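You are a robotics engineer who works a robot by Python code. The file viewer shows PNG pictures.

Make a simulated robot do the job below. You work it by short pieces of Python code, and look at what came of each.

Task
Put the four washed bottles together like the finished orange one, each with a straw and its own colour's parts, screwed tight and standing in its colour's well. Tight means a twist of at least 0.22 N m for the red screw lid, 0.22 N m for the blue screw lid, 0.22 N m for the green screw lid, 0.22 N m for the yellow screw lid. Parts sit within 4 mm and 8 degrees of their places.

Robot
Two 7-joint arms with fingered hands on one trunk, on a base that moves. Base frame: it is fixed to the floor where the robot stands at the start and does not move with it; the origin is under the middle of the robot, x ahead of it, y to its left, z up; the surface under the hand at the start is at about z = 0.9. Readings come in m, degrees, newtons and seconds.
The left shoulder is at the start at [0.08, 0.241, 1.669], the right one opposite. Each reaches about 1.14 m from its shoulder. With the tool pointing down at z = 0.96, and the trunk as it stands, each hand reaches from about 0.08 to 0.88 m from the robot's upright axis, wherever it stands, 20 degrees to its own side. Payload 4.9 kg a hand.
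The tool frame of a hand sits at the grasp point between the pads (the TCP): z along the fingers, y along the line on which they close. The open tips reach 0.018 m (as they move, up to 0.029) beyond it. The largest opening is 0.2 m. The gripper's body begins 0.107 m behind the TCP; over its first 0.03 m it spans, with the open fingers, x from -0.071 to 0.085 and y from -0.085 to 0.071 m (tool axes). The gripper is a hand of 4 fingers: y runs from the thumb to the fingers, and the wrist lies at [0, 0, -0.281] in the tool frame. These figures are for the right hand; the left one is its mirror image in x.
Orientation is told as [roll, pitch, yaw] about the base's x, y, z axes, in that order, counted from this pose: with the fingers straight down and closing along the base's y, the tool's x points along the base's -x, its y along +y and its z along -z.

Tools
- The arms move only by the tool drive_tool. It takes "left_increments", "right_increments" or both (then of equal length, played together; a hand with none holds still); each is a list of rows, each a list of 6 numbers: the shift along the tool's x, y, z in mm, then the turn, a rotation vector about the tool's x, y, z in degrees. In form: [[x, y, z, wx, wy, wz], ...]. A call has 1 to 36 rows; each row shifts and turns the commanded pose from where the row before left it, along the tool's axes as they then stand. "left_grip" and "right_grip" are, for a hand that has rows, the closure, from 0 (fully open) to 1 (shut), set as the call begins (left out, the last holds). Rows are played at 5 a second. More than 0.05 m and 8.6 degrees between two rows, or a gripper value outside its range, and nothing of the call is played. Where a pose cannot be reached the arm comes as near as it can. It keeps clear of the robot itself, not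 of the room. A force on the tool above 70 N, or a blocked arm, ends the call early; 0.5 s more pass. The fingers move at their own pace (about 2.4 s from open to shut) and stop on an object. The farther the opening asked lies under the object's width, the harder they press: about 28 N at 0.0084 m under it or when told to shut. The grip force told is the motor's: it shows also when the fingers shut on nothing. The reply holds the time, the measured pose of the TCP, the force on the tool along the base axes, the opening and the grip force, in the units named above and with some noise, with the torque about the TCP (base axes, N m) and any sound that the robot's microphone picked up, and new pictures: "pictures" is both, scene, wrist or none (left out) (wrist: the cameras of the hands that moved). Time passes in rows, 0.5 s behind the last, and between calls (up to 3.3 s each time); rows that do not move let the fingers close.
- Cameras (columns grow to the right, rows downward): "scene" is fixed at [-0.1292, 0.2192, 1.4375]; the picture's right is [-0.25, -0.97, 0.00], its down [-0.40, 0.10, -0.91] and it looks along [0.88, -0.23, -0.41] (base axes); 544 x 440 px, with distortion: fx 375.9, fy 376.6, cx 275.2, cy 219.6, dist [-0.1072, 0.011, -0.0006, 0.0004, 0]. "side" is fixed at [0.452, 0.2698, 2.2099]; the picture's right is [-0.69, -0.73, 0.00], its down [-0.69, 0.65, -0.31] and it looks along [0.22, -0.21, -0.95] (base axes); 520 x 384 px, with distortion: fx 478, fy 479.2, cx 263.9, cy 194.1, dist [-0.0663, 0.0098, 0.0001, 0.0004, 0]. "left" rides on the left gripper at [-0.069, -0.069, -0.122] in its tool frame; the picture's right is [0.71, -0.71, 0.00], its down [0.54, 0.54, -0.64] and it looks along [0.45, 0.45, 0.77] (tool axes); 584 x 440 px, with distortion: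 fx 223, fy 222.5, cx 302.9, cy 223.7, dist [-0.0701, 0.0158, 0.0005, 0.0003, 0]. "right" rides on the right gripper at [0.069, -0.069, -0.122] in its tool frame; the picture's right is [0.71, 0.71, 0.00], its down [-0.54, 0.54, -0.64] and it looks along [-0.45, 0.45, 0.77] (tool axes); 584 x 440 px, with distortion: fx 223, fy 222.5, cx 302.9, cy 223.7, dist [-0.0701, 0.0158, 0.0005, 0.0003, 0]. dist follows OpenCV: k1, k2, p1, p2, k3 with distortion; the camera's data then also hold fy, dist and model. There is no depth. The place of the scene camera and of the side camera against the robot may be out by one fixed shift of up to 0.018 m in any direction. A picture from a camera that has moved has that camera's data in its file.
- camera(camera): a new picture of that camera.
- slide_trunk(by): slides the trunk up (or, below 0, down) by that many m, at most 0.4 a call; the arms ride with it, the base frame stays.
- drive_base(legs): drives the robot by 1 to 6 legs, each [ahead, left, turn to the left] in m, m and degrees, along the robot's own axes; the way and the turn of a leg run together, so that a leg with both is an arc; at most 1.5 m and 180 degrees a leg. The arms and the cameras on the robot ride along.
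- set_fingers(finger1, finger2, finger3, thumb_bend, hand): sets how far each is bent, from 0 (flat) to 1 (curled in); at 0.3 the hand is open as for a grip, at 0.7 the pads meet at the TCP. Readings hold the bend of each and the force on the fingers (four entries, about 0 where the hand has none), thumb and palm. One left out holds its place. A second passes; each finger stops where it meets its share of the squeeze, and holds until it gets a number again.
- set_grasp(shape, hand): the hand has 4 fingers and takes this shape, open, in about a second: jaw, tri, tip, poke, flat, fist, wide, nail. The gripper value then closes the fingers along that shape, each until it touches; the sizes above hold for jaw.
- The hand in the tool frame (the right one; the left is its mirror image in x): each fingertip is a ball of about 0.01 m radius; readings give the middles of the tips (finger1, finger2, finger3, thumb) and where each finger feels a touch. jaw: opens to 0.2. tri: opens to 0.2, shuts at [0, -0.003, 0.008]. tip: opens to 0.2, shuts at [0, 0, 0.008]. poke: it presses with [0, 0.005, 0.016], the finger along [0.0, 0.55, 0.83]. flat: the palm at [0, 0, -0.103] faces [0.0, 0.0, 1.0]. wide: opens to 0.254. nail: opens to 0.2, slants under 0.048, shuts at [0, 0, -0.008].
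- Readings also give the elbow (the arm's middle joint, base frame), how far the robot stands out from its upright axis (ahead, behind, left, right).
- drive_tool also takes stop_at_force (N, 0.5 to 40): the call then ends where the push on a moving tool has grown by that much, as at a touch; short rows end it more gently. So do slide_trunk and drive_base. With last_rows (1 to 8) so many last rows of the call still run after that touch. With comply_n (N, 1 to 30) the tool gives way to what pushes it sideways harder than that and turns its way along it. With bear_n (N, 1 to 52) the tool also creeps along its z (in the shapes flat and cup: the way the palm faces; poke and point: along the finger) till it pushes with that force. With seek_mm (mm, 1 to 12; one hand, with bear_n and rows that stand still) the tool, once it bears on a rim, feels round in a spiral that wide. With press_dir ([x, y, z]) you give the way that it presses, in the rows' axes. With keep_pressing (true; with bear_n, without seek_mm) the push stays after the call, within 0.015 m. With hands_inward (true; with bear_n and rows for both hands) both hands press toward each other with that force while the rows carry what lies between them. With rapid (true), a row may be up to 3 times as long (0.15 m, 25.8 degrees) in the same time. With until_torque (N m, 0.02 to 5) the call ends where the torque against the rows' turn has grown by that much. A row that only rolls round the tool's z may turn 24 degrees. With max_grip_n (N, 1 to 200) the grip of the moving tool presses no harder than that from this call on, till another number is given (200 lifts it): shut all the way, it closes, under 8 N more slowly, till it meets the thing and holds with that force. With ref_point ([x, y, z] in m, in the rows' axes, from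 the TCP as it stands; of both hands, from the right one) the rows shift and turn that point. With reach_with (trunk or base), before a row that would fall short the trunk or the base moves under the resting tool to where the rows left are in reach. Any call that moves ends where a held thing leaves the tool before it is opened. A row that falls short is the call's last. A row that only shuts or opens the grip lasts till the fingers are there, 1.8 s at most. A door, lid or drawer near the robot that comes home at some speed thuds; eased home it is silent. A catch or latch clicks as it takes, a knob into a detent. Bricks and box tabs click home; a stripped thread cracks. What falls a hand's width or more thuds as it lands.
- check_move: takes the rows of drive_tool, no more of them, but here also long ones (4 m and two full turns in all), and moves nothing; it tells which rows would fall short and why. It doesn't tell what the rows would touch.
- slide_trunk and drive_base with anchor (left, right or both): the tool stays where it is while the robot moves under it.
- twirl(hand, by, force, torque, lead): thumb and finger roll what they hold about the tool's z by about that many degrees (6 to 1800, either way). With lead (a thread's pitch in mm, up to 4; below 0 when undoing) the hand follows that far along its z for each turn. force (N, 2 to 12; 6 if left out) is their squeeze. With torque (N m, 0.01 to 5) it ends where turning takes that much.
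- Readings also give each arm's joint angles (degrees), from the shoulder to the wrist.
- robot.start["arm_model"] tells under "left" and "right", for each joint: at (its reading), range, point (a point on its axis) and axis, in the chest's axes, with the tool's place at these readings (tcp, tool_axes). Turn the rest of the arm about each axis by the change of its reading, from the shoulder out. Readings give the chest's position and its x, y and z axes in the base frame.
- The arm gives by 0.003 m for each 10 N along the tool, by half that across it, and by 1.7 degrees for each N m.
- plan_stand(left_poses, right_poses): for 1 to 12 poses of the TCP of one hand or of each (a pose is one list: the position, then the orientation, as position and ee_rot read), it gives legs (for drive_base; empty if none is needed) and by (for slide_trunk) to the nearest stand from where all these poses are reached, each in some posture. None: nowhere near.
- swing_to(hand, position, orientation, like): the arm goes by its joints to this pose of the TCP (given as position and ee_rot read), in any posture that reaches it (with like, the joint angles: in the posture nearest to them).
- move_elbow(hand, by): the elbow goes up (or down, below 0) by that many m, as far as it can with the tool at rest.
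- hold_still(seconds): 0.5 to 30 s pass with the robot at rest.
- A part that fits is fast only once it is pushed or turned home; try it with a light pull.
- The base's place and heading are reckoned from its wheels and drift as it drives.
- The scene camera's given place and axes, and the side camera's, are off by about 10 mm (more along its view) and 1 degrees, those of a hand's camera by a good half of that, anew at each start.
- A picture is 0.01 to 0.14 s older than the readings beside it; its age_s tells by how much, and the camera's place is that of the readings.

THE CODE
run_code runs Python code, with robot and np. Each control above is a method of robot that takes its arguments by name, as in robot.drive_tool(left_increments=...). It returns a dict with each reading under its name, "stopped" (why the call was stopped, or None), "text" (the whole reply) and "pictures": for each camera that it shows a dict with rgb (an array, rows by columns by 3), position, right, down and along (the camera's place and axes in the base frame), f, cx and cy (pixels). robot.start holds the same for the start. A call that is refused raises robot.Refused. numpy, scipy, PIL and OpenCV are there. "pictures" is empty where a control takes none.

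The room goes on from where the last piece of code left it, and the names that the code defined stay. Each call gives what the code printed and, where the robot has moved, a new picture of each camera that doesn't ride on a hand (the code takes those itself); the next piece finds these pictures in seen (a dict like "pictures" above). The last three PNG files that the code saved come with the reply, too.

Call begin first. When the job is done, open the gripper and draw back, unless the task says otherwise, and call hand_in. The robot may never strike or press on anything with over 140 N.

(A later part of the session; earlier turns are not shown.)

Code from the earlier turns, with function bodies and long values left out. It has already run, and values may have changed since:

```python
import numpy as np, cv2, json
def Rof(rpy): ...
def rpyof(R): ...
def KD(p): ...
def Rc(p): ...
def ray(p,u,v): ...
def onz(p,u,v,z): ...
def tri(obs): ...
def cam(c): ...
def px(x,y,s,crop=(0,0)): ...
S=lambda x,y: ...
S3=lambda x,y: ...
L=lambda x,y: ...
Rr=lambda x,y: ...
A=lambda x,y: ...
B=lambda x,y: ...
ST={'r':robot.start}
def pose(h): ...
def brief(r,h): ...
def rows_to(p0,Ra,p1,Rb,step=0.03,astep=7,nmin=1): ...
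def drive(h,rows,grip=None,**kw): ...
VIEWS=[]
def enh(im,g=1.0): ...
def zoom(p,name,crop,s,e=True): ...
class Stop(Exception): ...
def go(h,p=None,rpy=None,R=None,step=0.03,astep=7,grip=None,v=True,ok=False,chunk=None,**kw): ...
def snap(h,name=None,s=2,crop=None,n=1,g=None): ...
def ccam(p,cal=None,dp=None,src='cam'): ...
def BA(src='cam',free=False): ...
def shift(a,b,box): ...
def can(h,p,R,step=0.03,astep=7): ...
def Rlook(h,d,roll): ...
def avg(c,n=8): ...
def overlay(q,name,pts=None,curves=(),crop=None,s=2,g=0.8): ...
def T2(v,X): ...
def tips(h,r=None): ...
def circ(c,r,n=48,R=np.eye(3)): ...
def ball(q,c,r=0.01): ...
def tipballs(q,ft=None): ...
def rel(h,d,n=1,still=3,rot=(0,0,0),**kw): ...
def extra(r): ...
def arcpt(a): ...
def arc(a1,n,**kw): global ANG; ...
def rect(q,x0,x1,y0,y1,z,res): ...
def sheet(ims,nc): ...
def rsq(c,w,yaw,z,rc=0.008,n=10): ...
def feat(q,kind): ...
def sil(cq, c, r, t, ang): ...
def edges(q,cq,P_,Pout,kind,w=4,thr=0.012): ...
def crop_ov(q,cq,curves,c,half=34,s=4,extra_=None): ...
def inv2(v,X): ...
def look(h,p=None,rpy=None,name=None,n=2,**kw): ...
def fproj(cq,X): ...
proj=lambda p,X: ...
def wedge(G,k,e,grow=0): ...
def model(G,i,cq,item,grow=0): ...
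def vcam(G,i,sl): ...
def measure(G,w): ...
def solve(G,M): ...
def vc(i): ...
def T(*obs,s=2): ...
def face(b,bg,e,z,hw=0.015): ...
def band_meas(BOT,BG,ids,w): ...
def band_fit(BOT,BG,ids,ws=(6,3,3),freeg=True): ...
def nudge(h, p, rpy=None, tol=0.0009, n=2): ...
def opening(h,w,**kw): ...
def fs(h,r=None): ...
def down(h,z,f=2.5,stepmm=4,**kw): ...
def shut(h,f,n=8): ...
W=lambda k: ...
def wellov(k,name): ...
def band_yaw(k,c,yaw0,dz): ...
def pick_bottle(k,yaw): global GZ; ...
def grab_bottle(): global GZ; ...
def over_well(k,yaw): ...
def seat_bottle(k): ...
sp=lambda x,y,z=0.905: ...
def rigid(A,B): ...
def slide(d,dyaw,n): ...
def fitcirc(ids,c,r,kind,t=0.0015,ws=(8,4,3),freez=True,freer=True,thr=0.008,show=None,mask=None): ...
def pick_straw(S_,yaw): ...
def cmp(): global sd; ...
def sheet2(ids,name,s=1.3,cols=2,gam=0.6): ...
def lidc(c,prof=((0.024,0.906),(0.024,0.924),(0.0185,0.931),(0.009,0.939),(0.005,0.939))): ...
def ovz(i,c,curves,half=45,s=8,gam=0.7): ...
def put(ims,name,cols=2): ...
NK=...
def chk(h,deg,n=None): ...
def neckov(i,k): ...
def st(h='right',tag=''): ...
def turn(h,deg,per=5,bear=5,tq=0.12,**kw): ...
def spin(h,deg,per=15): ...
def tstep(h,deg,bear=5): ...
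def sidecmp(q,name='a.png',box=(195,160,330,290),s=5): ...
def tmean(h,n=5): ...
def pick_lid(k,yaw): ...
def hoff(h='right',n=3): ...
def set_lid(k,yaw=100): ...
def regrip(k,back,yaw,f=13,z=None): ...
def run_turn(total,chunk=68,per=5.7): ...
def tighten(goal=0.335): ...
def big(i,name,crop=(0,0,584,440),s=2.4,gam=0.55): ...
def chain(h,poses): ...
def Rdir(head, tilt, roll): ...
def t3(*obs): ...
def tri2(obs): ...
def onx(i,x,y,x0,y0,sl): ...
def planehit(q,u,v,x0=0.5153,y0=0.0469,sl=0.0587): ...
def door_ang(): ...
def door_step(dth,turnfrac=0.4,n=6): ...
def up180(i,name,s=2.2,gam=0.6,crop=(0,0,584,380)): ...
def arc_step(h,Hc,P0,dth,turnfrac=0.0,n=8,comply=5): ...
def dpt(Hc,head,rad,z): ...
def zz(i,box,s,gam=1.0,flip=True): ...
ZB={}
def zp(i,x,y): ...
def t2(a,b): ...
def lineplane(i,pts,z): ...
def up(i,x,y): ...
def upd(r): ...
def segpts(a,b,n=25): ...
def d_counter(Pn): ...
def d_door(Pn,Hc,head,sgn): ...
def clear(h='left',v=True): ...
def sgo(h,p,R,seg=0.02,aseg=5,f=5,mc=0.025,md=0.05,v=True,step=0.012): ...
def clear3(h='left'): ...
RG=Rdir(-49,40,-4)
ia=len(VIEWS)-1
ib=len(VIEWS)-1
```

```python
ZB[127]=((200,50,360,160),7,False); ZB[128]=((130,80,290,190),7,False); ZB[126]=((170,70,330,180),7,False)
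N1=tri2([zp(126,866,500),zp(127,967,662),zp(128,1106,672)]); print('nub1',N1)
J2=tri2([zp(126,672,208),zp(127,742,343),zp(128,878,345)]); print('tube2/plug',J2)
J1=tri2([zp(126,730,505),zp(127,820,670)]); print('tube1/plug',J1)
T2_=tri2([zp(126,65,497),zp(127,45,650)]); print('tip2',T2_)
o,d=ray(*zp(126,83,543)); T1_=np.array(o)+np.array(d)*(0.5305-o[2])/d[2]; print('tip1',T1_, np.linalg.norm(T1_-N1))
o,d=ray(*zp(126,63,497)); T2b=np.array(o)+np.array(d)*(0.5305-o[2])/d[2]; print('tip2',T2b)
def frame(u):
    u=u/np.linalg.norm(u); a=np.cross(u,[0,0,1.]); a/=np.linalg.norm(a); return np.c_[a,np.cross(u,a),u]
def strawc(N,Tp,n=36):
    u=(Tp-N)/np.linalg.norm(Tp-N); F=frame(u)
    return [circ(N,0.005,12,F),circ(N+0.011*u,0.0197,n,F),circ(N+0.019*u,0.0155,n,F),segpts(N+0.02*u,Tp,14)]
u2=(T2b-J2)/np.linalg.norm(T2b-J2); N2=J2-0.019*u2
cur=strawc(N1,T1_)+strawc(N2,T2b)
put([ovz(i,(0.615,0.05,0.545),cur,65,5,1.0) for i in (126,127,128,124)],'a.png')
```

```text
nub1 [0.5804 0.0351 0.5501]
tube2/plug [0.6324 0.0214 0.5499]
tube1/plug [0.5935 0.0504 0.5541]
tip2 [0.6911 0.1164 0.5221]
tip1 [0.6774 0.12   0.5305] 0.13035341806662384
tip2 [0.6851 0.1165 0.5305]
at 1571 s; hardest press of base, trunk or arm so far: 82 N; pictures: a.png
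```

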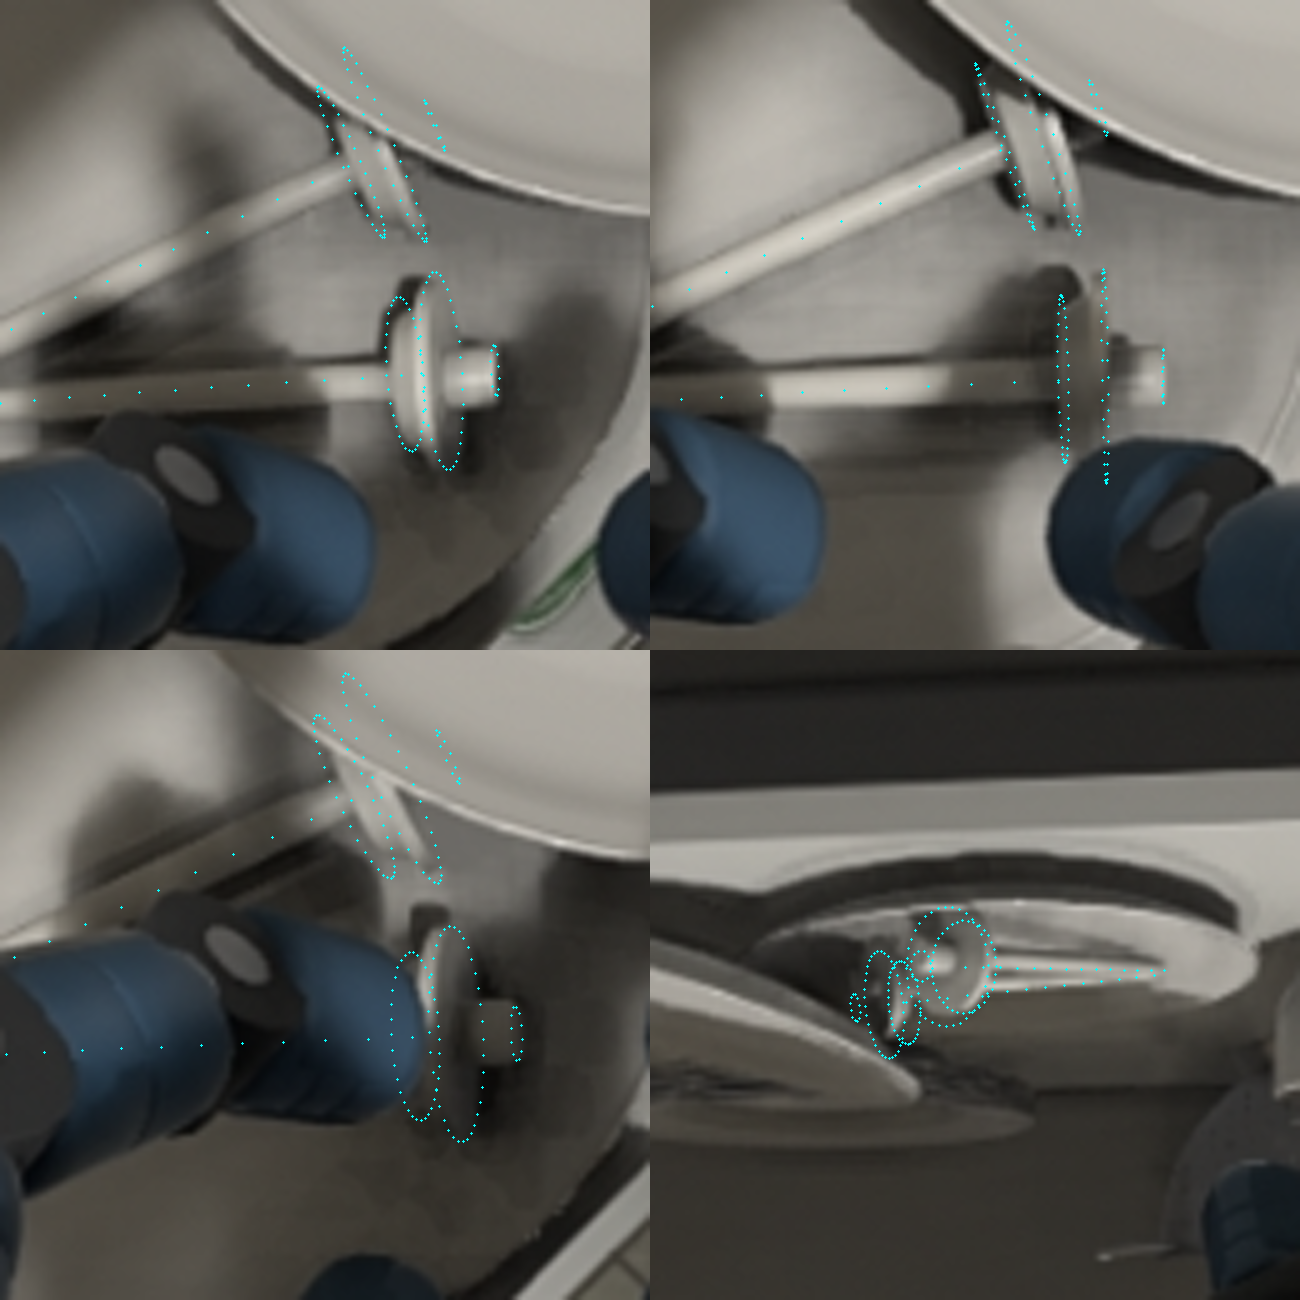

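```python
u1=(T1_-N1)/np.linalg.norm(T1_-N1); C1=N1+0.015*u1; C1[2]=0.5468; print(C1,np.degrees(np.arctan2(u1[1],u1[0])))
RG=Rdir(-45,36,0); zt=RG[:,2]
sgo('left',(0.555,0.07,0.60),RG,mc=0.018,aseg=2)
opening('left',0.036)
sgo('left',C1-0.048*zt,RG,mc=0.018,seg=0.01)
def fine(h,p,R,tol=0.0008,n=2):
    for k in range(n):
        pm=np.mean([upd(robot.hold_still(seconds=0.5)) and pose(h)[0] for _ in range(2)],0); e=np.array(p)-pm
        if np.linalg.norm(e)<tol: break
        rel(h,list(e*1000),still=2,stop_at_force=3)
    print('err',np.round((np.array(p)-pose(h)[0])*1000,1))
fine('left',C1-0.048*zt,RG)
q=look('left',n=4); i=len(VIEWS)-1
lat=np.array([np.cos(np.radians(45)),np.sin(np.radians(45)),0])
axis=[segpts(np.array(q['tcp']),np.array(q['tcp'])+0.06*np.array(q['R'])[:,2],13)]
put([ovz(i,C1,strawc(N1,T1_)+axis,60,8,0.8)],'a.png',1); clear()
```

```text
[0.5916 0.0449 0.5468] 41.17901247966814
[0.5544 0.0689 0.5996] clear {'ctr': (0.028, 'wrist'), 'dL': (0.106, 'fore'), 'dR': (0.283, 'hand')} elb [0.2812 0.4248 1.1335] q [-7.1, 87.4, -143.2, 68.3, -131.5, 13.6, 35.7]
[0.572  0.0669 0.5854] clear {'ctr': (0.02, 'wrist'), 'dL': (0.101, 'fore'), 'dR': (0.294, 'hand')} elb [0.2735 0.4098 1.117 ] q [-9.3, 85.0, -145.1, 61.5, -120.1, 10.0, 25.0]
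err [-0.1 -0.7  0.3]
view 129 [0.5711 0.0663 0.5835] [-27.0321 -24.5197   5.7877]
clear {'ctr': (0.021, 'wrist'), 'dL': (0.099, 'fore'), 'dR': (0.293, 'hand')} elb [0.2782 0.4129 1.1121] q [-9.1, 85.0, -144.4, 61.6, -118.9, 10.4, 23.2]
at 1581 s; hardest press of base, trunk or arm so far: 82 N; pictures: scene, side, a.png
```

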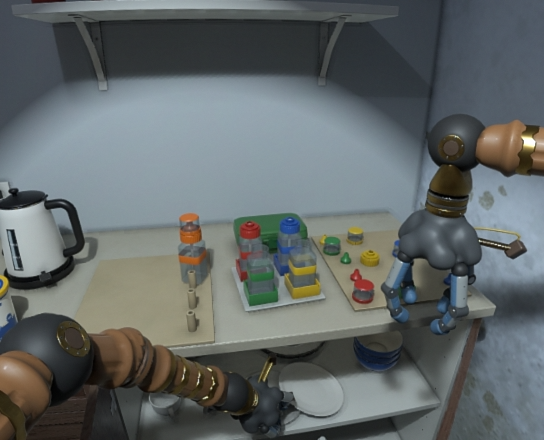

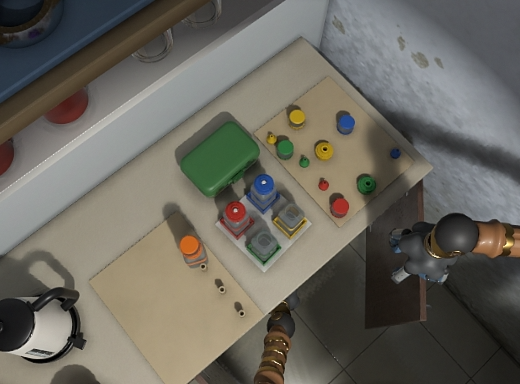

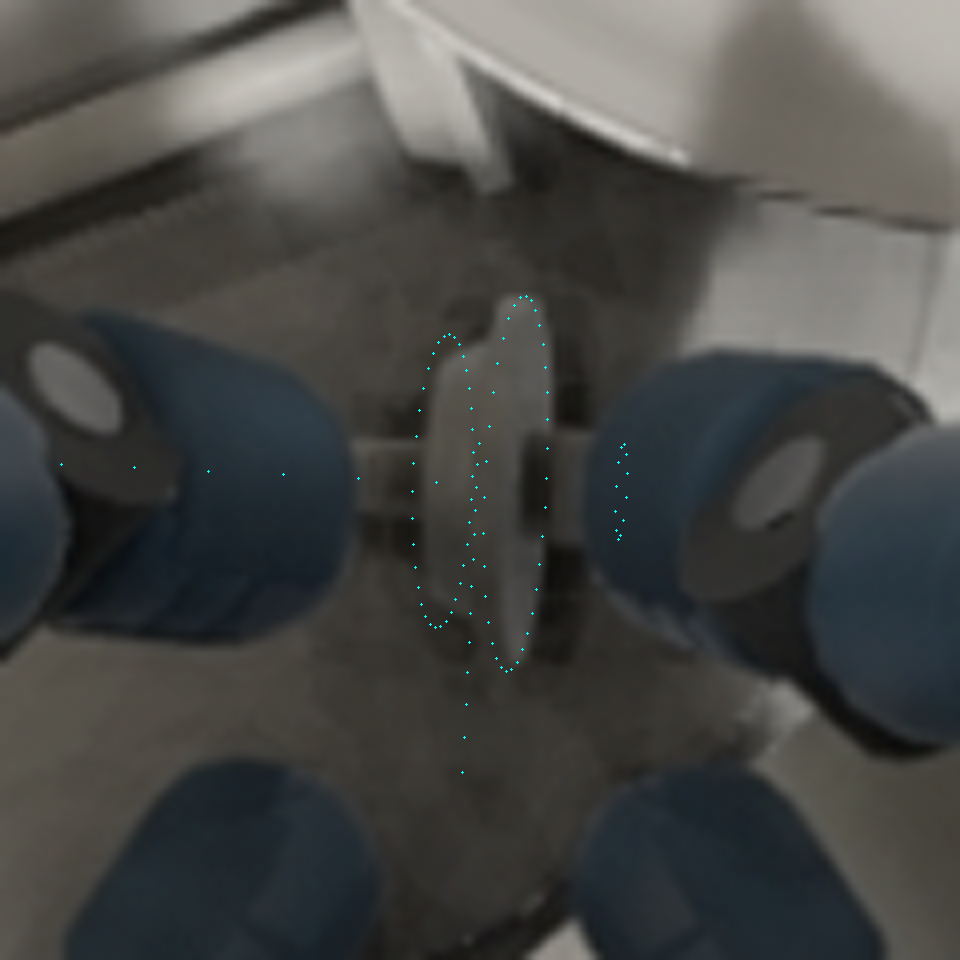

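```python
C1g=C1-0.0008*lat
p=pose('left')[0]; d=(C1g-0.028*zt-p)*1000
rel('left',list(d),n=7,still=2,stop_at_force=2); st('left'); 
opening('left',0.031); fs('left')
fine('left',C1g-0.028*zt,RG,n=1)
rel('left',list(0.013*zt*1000),n=7,still=2,stop_at_force=2); st('left'); fs('left'); print('a',np.round(RG.T@(C1g-pose('left')[0])*1000,1)); clear()
q=look('left',n=3); i=len(VIEWS)-1
put([ovz(i,C1,strawc(N1,T1_),60,8,0.8)],'a.png',1)
```

```text
p [0.5797 0.0567 0.5685] rpy [-27.1 -24.6   5.8] F [0.1, -0.6, -0.2] T [0.02, -0.03, 0.02] op 0.0355 gf 0.0 [] 
left pos [0.5797, 0.0565, 0.5685] open 0.0313 gf 0.0 ff [0.0, 0.0, 0.1, 0.0, 0.1, 0.1] F [-0.11, 0.12, -0.37] T [0.0, -0.04, 0.02] [] None
err [0.5 2.4 0.5]
 p [0.5818 0.0516 0.5655] rpy [-27.1 -24.6   5.8] F [0.5, 0.2, 2.2] T [-0.02, 0.04, -0.01] op 0.0318 gf 0.2 [] stopped in row 6 (left hand): the force on the tool changed by as much as was asked; the commanded pose now li
left pos [0.5818, 0.0516, 0.5655] open 0.0318 gf 0.2 ff [0.1, 0.1, 2.2, 0.1, 0.0, 0.1] F [0.5, 0.2, 2.2] T [-0.02, 0.04, -0.01] ['left_touch: [-, -, [0.0314, 0.0048, 0.0142], -]'] stopped in row 6 (left hand): the force on the tool changed by as much as was asked; the commanded pose now lies on the row's line, as far along as the tool got
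a [ 0.2  2.  22. ]
clear {'ctr': (0.028, 'fore'), 'dL': (0.068, 'fore'), 'dR': (0.291, 'hand')} elb [0.2631 0.43   1.0489] q [-6.0, 75.4, -128.8, 53.3, -108.1, 17.3, -4.3]
view 130 [0.5807 0.0534 0.5639] [-27.2074 -24.5267   5.8437]
at 1589 s; hardest press of base, trunk or arm so far: 82 N; pictures: scene, side, a.png
```

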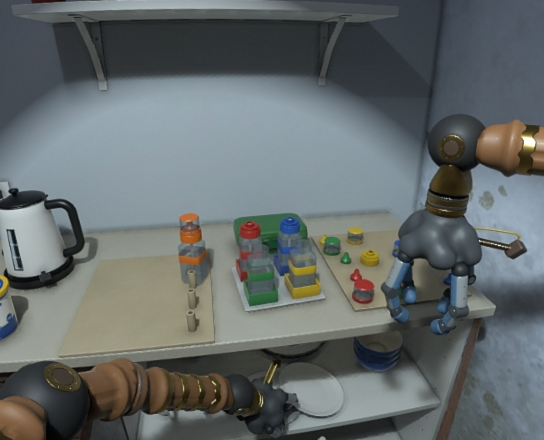

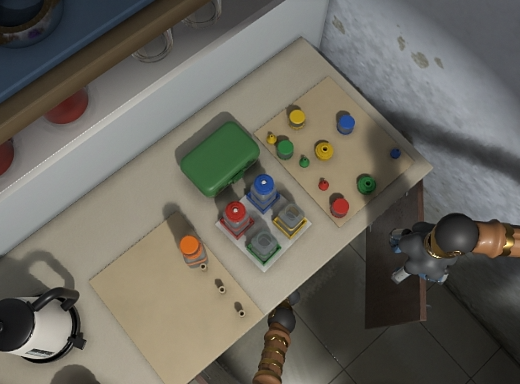

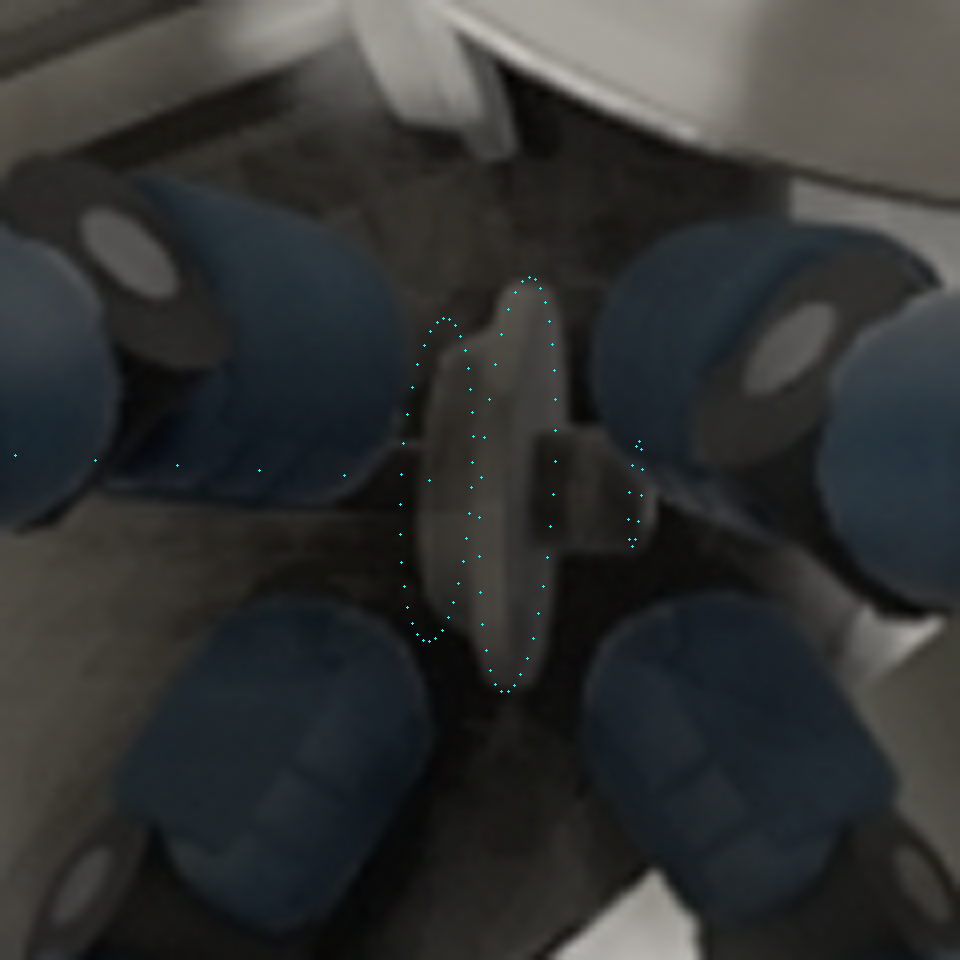

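```python
upd(robot.move_elbow(hand='left',by=0.025)); clear()
opening('left',0.024); fs('left')
upf=np.cross(zt,lat); upf*=np.sign(upf[2]); print(upf)
def relpos(): 
    e=C1g-pose('left')[0]; return np.round(np.array([e@lat,-e@upf,e@zt-0.008])*1000,1)
print('lat,t,a',relpos())
tgt=C1g-0.016*zt+0.0015*upf
rel('left',list((tgt-pose('left')[0])*1000),n=6,still=2,stop_at_force=2.5); fs('left'); print('lat,t,a',relpos()); clear()
q=look('left',n=3); i=len(VIEWS)-1
put([ovz(i,C1,strawc(N1,T1_),60,8,0.8)],'a.png',1)
```

```text
clear {'ctr': (0.026, 'fore'), 'dL': (0.088, 'fore'), 'dR': (0.291, 'hand')} elb [0.2646 0.4058 1.0746] q [-9.4, 79.0, -138.2, 53.3, -102.7, 12.2, 0.6]
left pos [0.5811, 0.0521, 0.5635] open 0.0226 gf 0.1 ff [0.0, 0.1, 0.0, 0.0, 0.0, 0.0] F [-0.02, -0.06, 0.53] T [-0.01, 0.0, -0.02] [] None
[ 0.5721 -0.5721  0.5878]
lat,t,a [ 1.5 -0.3 12.9]
left pos [0.5811, 0.052, 0.5636] open 0.0233 gf 0.1 ff [0.1, 0.0, 0.1, 0.1, 0.0, 0.0] F [-0.3, -0.1, 0.9] T [-0.01, 0.0, 0.0] ['stopped in row 1 (left hand): the held thing left the tool; the commanded pose is now the measured one'] stopped in row 1 (left hand): the held thing left the tool; the commanded pose is now the measured one
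lat,t,a [ 1.6 -0.2 12.9]
clear {'ctr': (0.027, 'fore'), 'dL': (0.088, 'fore'), 'dR': (0.29, 'hand')} elb [0.2646 0.4058 1.0746] q [-9.5, 79.0, -138.3, 53.4, -103.3, 12.2, 1.1]
view 131 [0.5814 0.0538 0.5636] [-27.0557 -24.5679   5.7238]
at 1595 s; hardest press of base, trunk or arm so far: 82 N; pictures: scene, side, a.png
```

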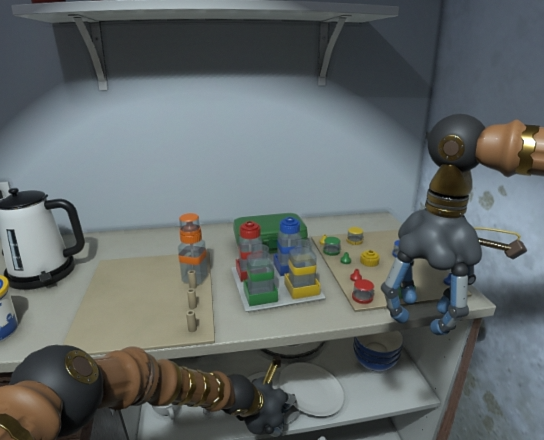

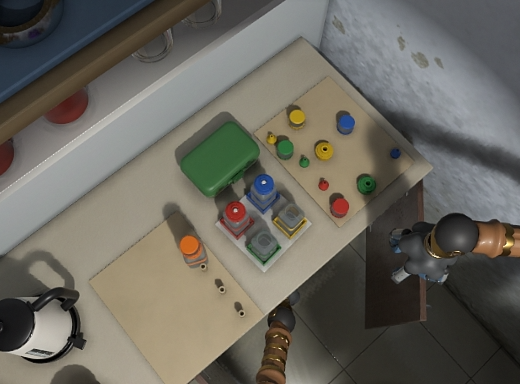

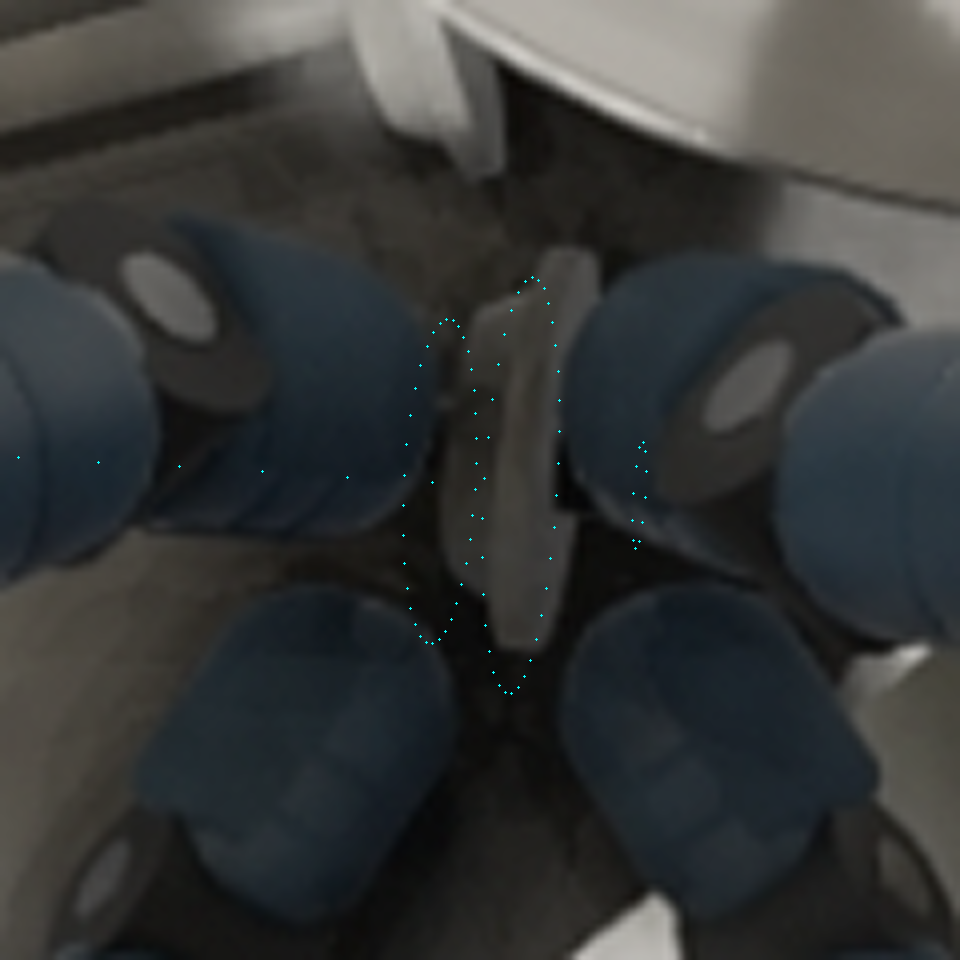

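```python
hd=np.array([0.7071,-0.7071,0])
C1g=C1+0.0036*hd-0.0026*lat; C1g[2]=0.5463
rel('left',[0,0,1.0],still=1)
opening('left',0.030); fs('left'); print(relpos())
e=C1g-pose('left')[0]
rel('left',list((e@lat)*lat*1000),n=2,still=1,stop_at_force=2); print(relpos())
rel('left',list(hd*11),n=8,still=2,stop_at_force=2); fs('left'); print(relpos())
rel('left',[0,0,-3.5],n=4,still=2,stop_at_force=1.8); fs('left'); print(relpos()); clear()
q=look('left',n=3); i=len(VIEWS)-1
sh=C1g-C1
put([ovz(i,C1,strawc(N1+sh,T1_+sh),60,8,0.8)],'a.png',1)
```

```text
left pos [0.5813, 0.0519, 0.5648] open 0.0289 gf 0.0 ff [0.0, 0.1, 0.0, 0.0, 0.0, 0.0] F [0.11, -0.13, -0.09] T [-0.01, -0.01, 0.04] [] None
[-0.3 -1.9 16.3]
[-0.4 -1.3 16.8]
left pos [0.5903, 0.0428, 0.5652] open 0.029 gf 0.0 ff [0.0, 0.0, 0.0, 0.1, 0.4, 0.0] F [-0.05, 0.04, -0.15] T [0.03, 0.01, 0.01] ['left_touch: [-, -, -, [-0.0052, -0.0339, 0.0075]]'] None
[-0.2  8.7  9.1]
left pos [0.5895, 0.0434, 0.5612] open 0.0296 gf 0.0 ff [0.1, 0.1, 1.1, 0.0, 0.0, 0.0] F [0.01, 0.08, 0.91] T [0.01, 0.01, 0.02] ['left_touch: [-, -, [0.041, 0.0022, 0.004], -]'] None
[-0.1  5.5  6.4]
clear {'ctr': (0.026, 'fore'), 'dL': (0.066, 'fore'), 'dR': (0.29, 'hand')} elb [0.2574 0.4236 1.0365] q [-6.7, 73.1, -124.5, 49.5, -104.1, 19.0, -12.5]
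view 132 [0.5893 0.0455 0.5618] [-27.1306 -24.4419   5.8632]
at 1602 s; hardest press of base, trunk or arm so far: 82 N; pictures: scene, side, a.png
```

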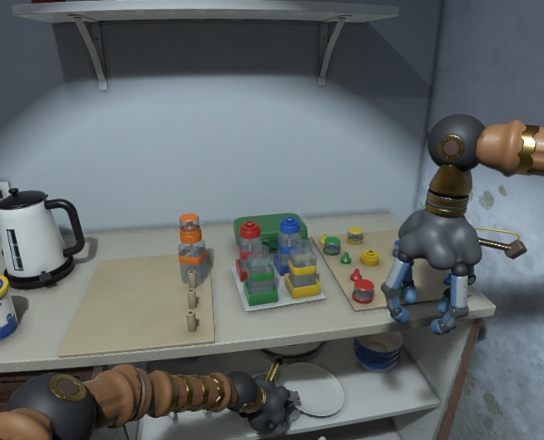

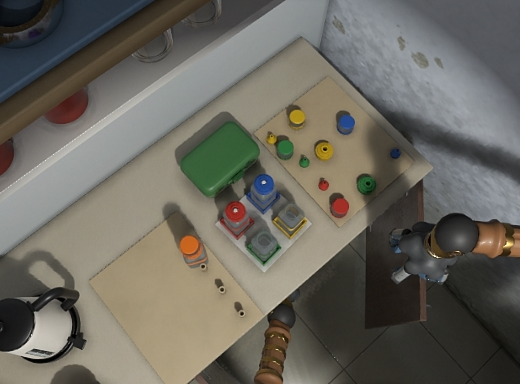

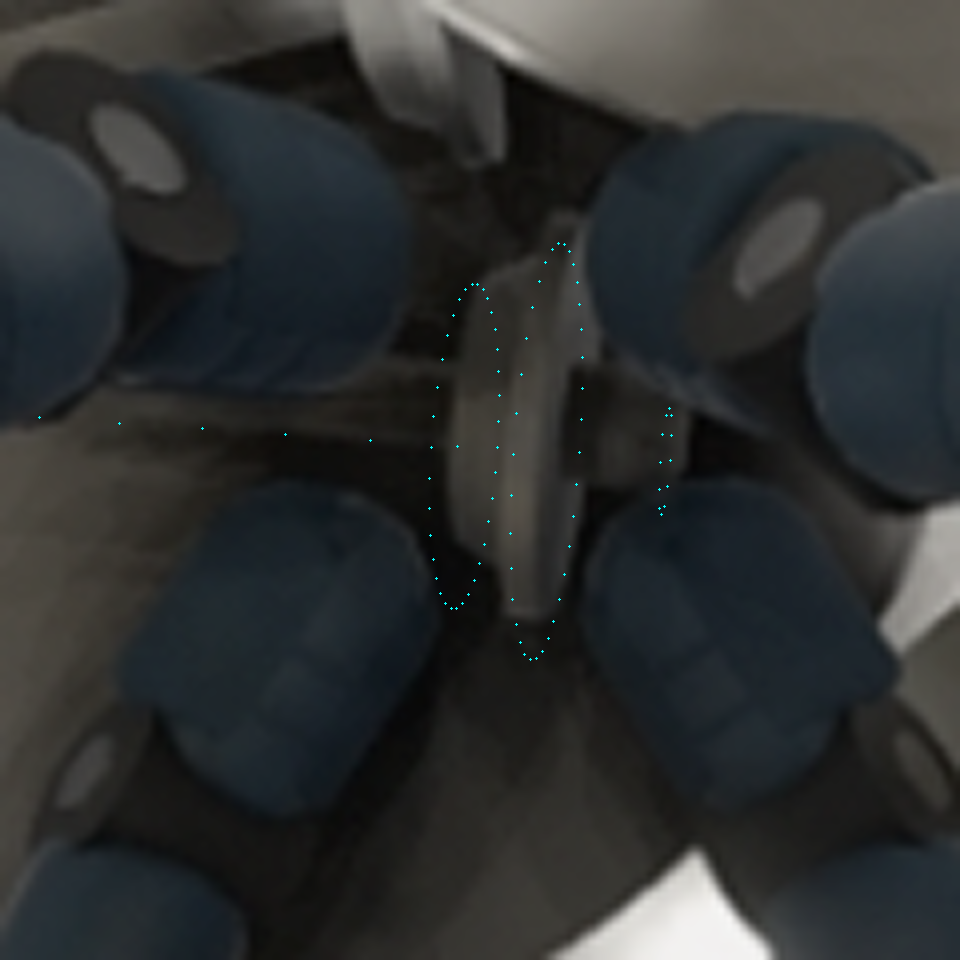

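```python
shut('left',8); st('left'); print(ST['r']['left_fingertips'])
q=look('left',n=3); i=len(VIEWS)-1
put([ovz(i,C1,[],60,8,0.7)],'a.png',1)
```

```text
left pos [0.5895, 0.0434, 0.5608] open 0.0128 gf 8.0 ff [7.6, 5.7, 7.6, 0.0, 5.6, 0.0] F [-0.4, -0.13, 0.38] T [0.03, -0.01, 0.02] ['left_touch: [[-0.01, -0.0022, 0.0103], [0.0019, 0.0101, 0.0108], [0.0109, 0.0022, 0.0119], [-0.0038, -0.0101, 0.0105]]'] None
 p [0.5895 0.0434 0.5608] rpy [-27.2 -24.5   5.8] F [-0.7, -0.6, -0.4] T [0.03, -0.01, 0.02] op 0.0128 gf 8.0 [] 
[[-0.0169, 0.0, 0.0085], [0.0004, 0.0156, 0.0082], [0.0155, -0.0012, 0.0078], [0.0005, -0.015, 0.0072]]
view 133 [0.5892 0.0439 0.5606] [-27.1043 -24.4952   5.7793]
at 1607 s; hardest press of base, trunk or arm so far: 82 N; pictures: scene, side, a.png
```

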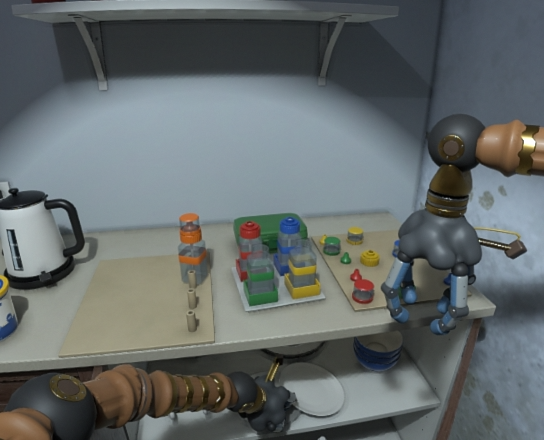

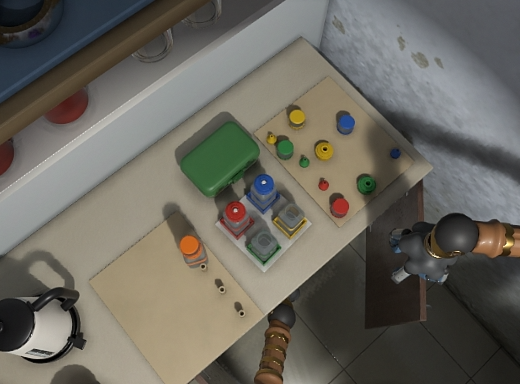

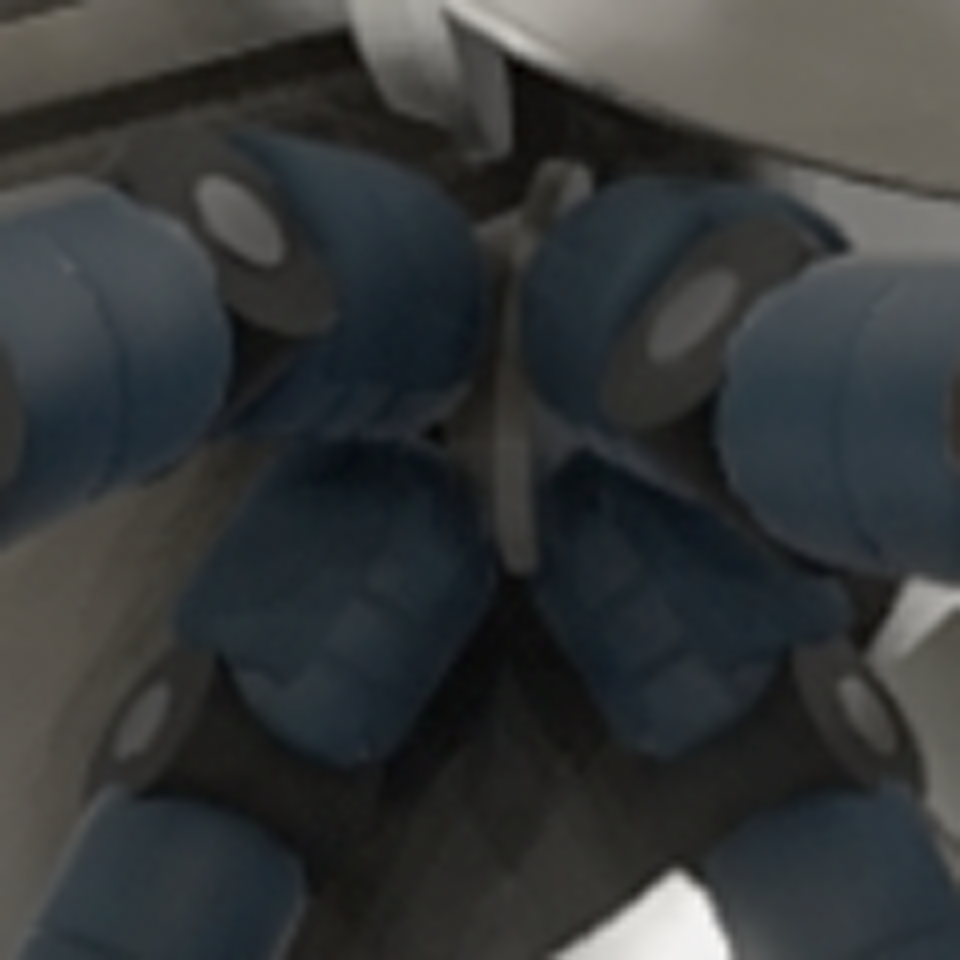

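```python
upd(robot.move_elbow(hand='left',by=0.02)); clear()
p=pose('left')[0]
sgo('left',p+[-0.014,0.008,0.018],RG,seg=0.008,mc=0.018,f=3); fs('left')
sgo('left',p+[-0.05,0.005,0.04],RG,seg=0.015,mc=0.018,f=3); fs('left')
q=look('left',n=3); big(len(VIEWS)-1,'a.png',(100,0,480,280),s=3,gam=0.8)
```

```text
clear {'ctr': (0.024, 'fore'), 'dL': (0.077, 'fore'), 'dR': (0.291, 'hand')} elb [0.2583 0.4123 1.0515] q [-8.6, 75.3, -130.7, 49.3, -99.5, 15.8, -10.5]
[0.5766 0.0513 0.579 ] clear {'ctr': (0.02, 'wrist'), 'dL': (0.067, 'fore'), 'dR': (0.287, 'hand')} elb [0.2689 0.4492 1.0549] q [-3.4, 75.6, -124.7, 57.4, -113.4, 21.1, -2.7]
left pos [0.5766, 0.0513, 0.579] open 0.0131 gf 8.1 ff [8.5, 6.5, 8.4, 0.1, 6.0, 0.0] F [-0.1, -1.0, -0.6] T [0.02, 0.05, -0.02] ['left_touch: [[-0.0102, -0.0015, 0.0094], [0.0018, 0.0102, 0.0113], [0.0107, 0.0033, 0.0101], [-0.0038, -0.0095, 0.0085]]'] None
[0.5402 0.0475 0.6033] clear {'ctr': (0.037, 'wrist'), 'dL': (0.072, 'fore'), 'dR': (0.258, 'hand')} elb [0.2751 0.4751 1.0634] q [1.0, 76.8, -121.6, 69.0, -128.2, 27.5, 10.3]
left pos [0.5402, 0.0475, 0.6033] open 0.013 gf 5.3 ff [6.4, 4.5, 6.2, 0.1, 5.4, 0.0] F [0.6, -0.1, -0.1] T [-0.02, 0.04, 0.01] ['left_touch: [[-0.0099, -0.0019, 0.0109], [0.0023, 0.0099, 0.0112], [0.0108, 0.0029, 0.0106], [-0.0031, -0.0102, 0.0092]]'] None
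view 134 [0.5399 0.0491 0.6012] [-27.3338 -24.5345   6.2981]
at 1615 s; hardest press of base, trunk or arm so far: 82 N; pictures: scene, side, a.png
```

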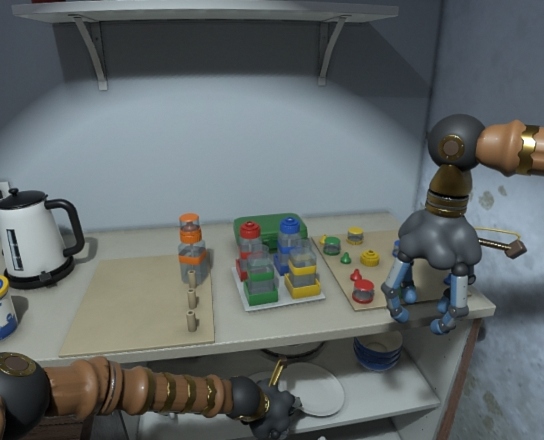

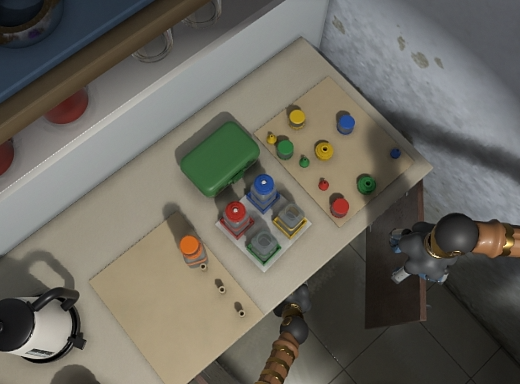

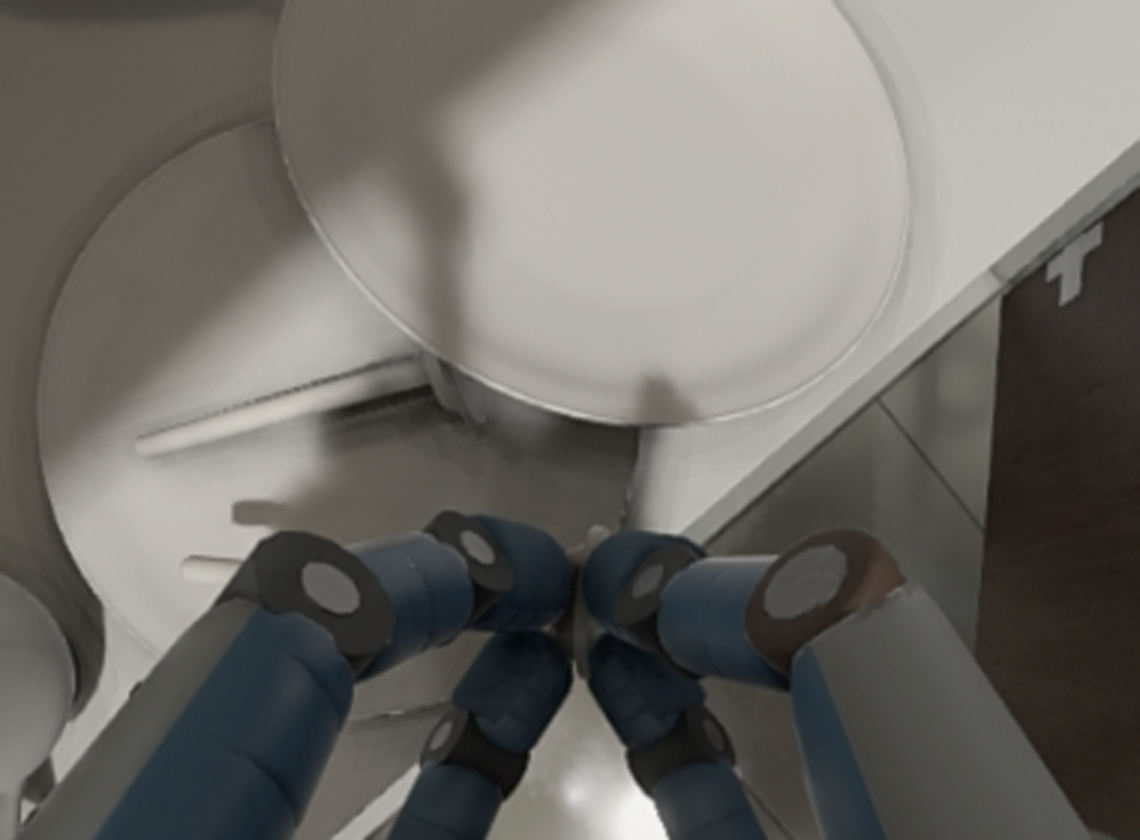

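```python
LAT_T=RG.T@lat; print(np.round(LAT_T,3))
sgo('left',(0.46,0.04,0.62),RG,f=None)
sgo('left',(0.35,0.03,0.66),RG,f=None); fs('left')
r=upd(robot.slide_trunk(by=0.3,stop_at_force=4)); print(r['stopped'],pose('left')[0],r['chest position']); clear(); fs('left')
for head in (0,15,30):
    RH=Rdir(head,90,head+135); print(head,np.round(RH@LAT_T,2))
    seq=[((0.36,0.05,1.10),Rdir(-30,36,45)),((0.40,0.03,1.2),Rdir(head,55,head+120)),((0.48,0.0,1.2),RH),((0.62,-0.025,1.2),RH),((0.62,-0.025,1.07),RH)]
    print(chain('left',seq)[:220].replace('\n',' '))
```

```text
[-0.707  0.707  0.   ]
[0.458  0.0405 0.6214] clear {'ctr': (0.077, 'hand'), 'dL': (0.068, 'fore'), 'dR': (0.195, 'hand')} elb [0.2713 0.5145 1.0599] q [5.6, 75.8, -118.6, 84.7, -141.8, 38.4, 21.4]
[0.3518 0.0304 0.6582] clear {'ctr': (0.139, 'hand'), 'dL': (0.081, 'fore'), 'dR': (0.119, 'hand')} elb [0.2717 0.5283 1.0555] q [7.5, 75.7, -117.2, 102.2, -149.6, 52.6, 31.4]
left pos [0.3518, 0.0304, 0.6582] open 0.0137 gf 5.7 ff [6.5, 4.1, 6.3, 0.1, 5.2, 0.0] F [-0.3, 0.3, 0.1] T [0.04, 0.03, 0.0] ['left_touch: [[-0.0098, -0.0024, 0.0113], [0.0023, 0.0105, 0.0109], [0.0113, 0.0029, 0.0094], [-0.0042, -0.0102, 0.0096]]'] None
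None [0.352  0.0316 0.959 ] [-0.229, 0.2571, 1.4873]
clear {'ctr': (0.16, 'hand'), 'dL': (0.3, 'hand'), 'dR': (0.197, 'hand')} elb [0.2697 0.5258 1.3599] q [7.5, 76.0, -117.4, 102.5, -149.6, 52.6, 31.9]
left pos [0.352, 0.0316, 0.959] open 0.0136 gf 5.2 ff [5.3, 3.9, 6.0, 0.0, 4.9, 0.0] F [-0.4, -0.6, -0.8] T [0.01, -0.02, 0.01] ['left_touch: [[-0.0091, -0.0017, 0.011], [0.0018, 0.0093, 0.0104], [0.0112, 0.0018, 0.0113], [-0.0038, -0.0101, 0.0106]]'] None
0 [-0.  0. -1.]
left hand would fall short: row 3, 4, 5 (row 3: joint 5, 7 at its end (1 is at the shoulder); short by 0.009 m and 5.0 degrees; another posture of the arm reaches the last pose; with reach_with the robot looks for a plac
15 [-0. -0. -1.]
left hand would fall short: row 5 (row 5: the arm is stretched; short by 0.053 m and 0.0 degrees; the last pose is in reach with the trunk moved by -0.1 m; with reach_with the robot looks for a place from which the rows 
30 [-0.  0. -1.]
left hand would fall short: row 4, 5 (row 4: the arm is stretched; short by 0.052 m and 0.0 degrees; no clear posture reaches the last pose from here; it does with the base 0.071 m ahead and -0.071 to the left and the tr
at 1644 s; hardest press of base, trunk or arm so far: 82 N; pictures: scene, side
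```

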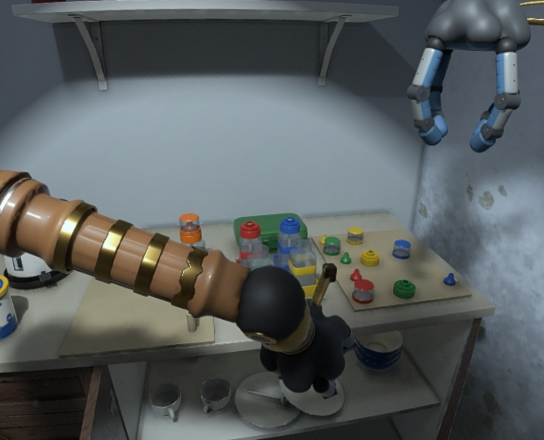

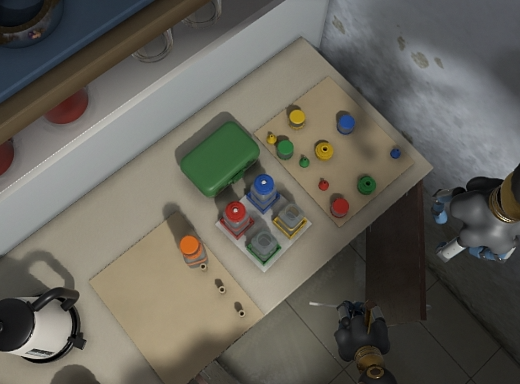

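```python
sgo('left',(0.36,0.07,1.22),Rdir(-30,36,20),f=None,seg=0.05,aseg=8,step=0.02)
r=upd(robot.slide_trunk(by=-0.10,stop_at_force=4)); print(r['stopped'],pose('left')[0],pose('right')[0],r['chest position']); clear(); fs('left')
for nk in ('y','g'):
  for head in (0,8,15):
    RH=Rdir(head,90,head+135); tp=np.r_[NK[nk],1.07]-0.018*RH[:,2]
    seq=[((0.42,0.05,1.2),Rdir(head,55,head+110)),((0.50,0.02,1.2),RH),(tp+[0,0,0.13],RH),(tp,RH)]
    print(nk,head,chain('left',seq)[:170].replace('\n',' '))
```

```text
[0.361  0.0694 1.2178] clear {'ctr': (0.369, 'hand'), 'dL': (0.463, 'hand'), 'dR': (0.421, 'hand')} elb [0.2862 0.5592 1.5004] q [12.0, 92.6, -97.0, 119.0, -127.5, 76.1, 43.1]
None [0.3608 0.0703 1.1189] [ 0.347  -0.149   1.2446] [-0.2293, 0.2579, 1.39]
clear {'ctr': (0.283, 'hand'), 'dL': (0.384, 'hand'), 'dR': (0.335, 'hand')} elb [0.2845 0.5595 1.4   ] q [12.0, 92.4, -97.5, 118.9, -128.0, 75.8, 43.3]
left pos [0.3608, 0.0703, 1.1189] open 0.013 gf 5.5 ff [5.6, 3.5, 6.2, 0.0, 4.1, 0.0] F [1.2, 0.8, 0.0] T [0.02, -0.03, -0.01] ['left_touch: [[-0.0102, -0.002, 0.0115], [0.0009, 0.0085, 0.0123], [0.0105, 0.0016, 0.0132], [-0.0042, -0.0095, 0.0095]]'] None
y 0 left hand would fall short: row 4 (row 4: joint 5, 7 at its end (1 is at the shoulder); short by 0.022 m and 2.0 degrees; another posture of the arm reaches the last pose
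y 8 every row is in reach left fingertips at the last pose, as now bent (base frame): [[0.63, -0.016, 1.056], [0.633, -0.038, 1.057], [0.633, -0.038, 1.079], [0.63, -0.017, 1
y 15 left hand would fall short: row 3 (row 3: the arm would meet the other arm; short by 0.057 m and 0.0 degrees; another posture of the arm reaches the last pose; with reach
g 0 left hand would fall short: row 4 (row 4: joint 5, 7 at its end (1 is at the shoulder); short by 0.132 m and 2.0 degrees; another posture of the arm reaches the last pose
g 8 left hand would fall short: row 4 (row 4: joint 5, 7 at its end (1 is at the shoulder); short by 0.045 m and 1.0 degrees; another posture of the arm reaches the last pose
g 15 every row is in reach left fingertips at the last pose, as now bent (base frame): [[0.624, 0.084, 1.056], [0.63, 0.063, 1.056], [0.63, 0.063, 1.079], [0.624, 0.084, 1.078
at 1657 s; hardest press of base, trunk or arm so far: 82 N; pictures: scene, side
```

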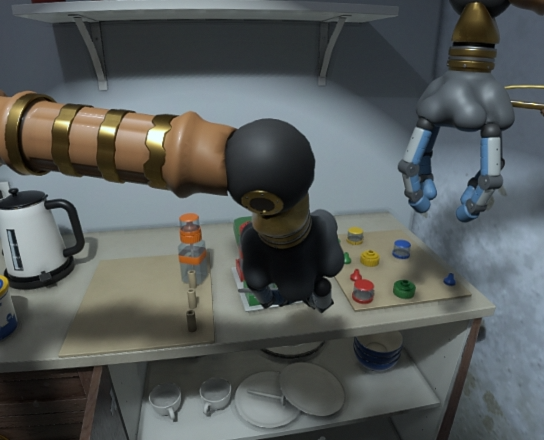

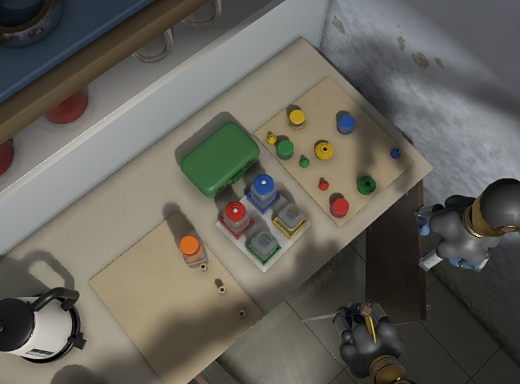

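```python
go('right',(0.52,-0.33,1.22),(0,0,25),chunk=2)
head=9; RH=Rdir(head,90,head+135)
sgo('left',(0.42,0.06,1.2),Rdir(head,55,head+110),f=None,seg=0.05,aseg=12,step=0.02)
sgo('left',(0.54,0.0,1.2),RH,f=None,seg=0.05,aseg=12,step=0.02); fs('left')
q=look('left',n=3); il=len(VIEWS)-1; big(il,'a.png',(100,0,520,330),s=2.6,gam=0.8)
q=look('right',n=3); ir=len(VIEWS)-1; big(ir,'b.png',s=2.2,gam=0.8)
```

```text
right t=1662.2 pos [ 0.5208 -0.3299  1.2206] rot [0.2, 0.1, 24.9] F [0.4, 0.0, -0.2] T [0.01, 0.0, 0.01] open 0.059 gf 0.1 stop None
   elbow [0.0999, -0.3378, 1.4726] out [0.837, 0.3, 0.366, 0.718] q [60.7, 101.6, -91.4, 67.2, 101.3, -93.1, -107.6]
[0.4202 0.0602 1.2023] clear {'ctr': (0.319, 'hand'), 'dL': (0.463, 'hand'), 'dR': (0.37, 'hand')} elb [0.275  0.4211 1.4708] q [-5.9, 102.1, -103.3, 105.9, -130.0, 101.8, 139.5]
[ 0.5407 -0.0002  1.2   ] clear {'ctr': (0.225, 'hand'), 'dL': (0.461, 'fore'), 'dR': (0.306, 'wrist')} elb [0.2578 0.3338 1.3971] q [-18.5, 93.5, -119.6, 81.5, -164.2, 103.4, 164.7]
left pos [0.5407, -0.0002, 1.2] open 0.0131 gf 5.5 ff [6.3, 4.1, 9.7, 0.1, 5.4, 0.1] F [0.2, 0.1, -0.3] T [0.0, -0.01, -0.02] ['left_touch: [[-0.008, -0.0027, 0.0111], [0.0034, 0.0079, 0.0092], [0.0115, -0.0008, 0.0177], [0.0004, -0.0103, 0.0128]]'] None
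view 135 [0.5405 0.0012 1.199 ] [-90.1018  45.0347  98.6557]
view 136 [ 0.523  -0.3291  1.2198] [ 0.3083 -0.0168 24.8861]
at 1675 s; hardest press of base, trunk or arm so far: 82 N; pictures: scene, side, a.png, b.png
```

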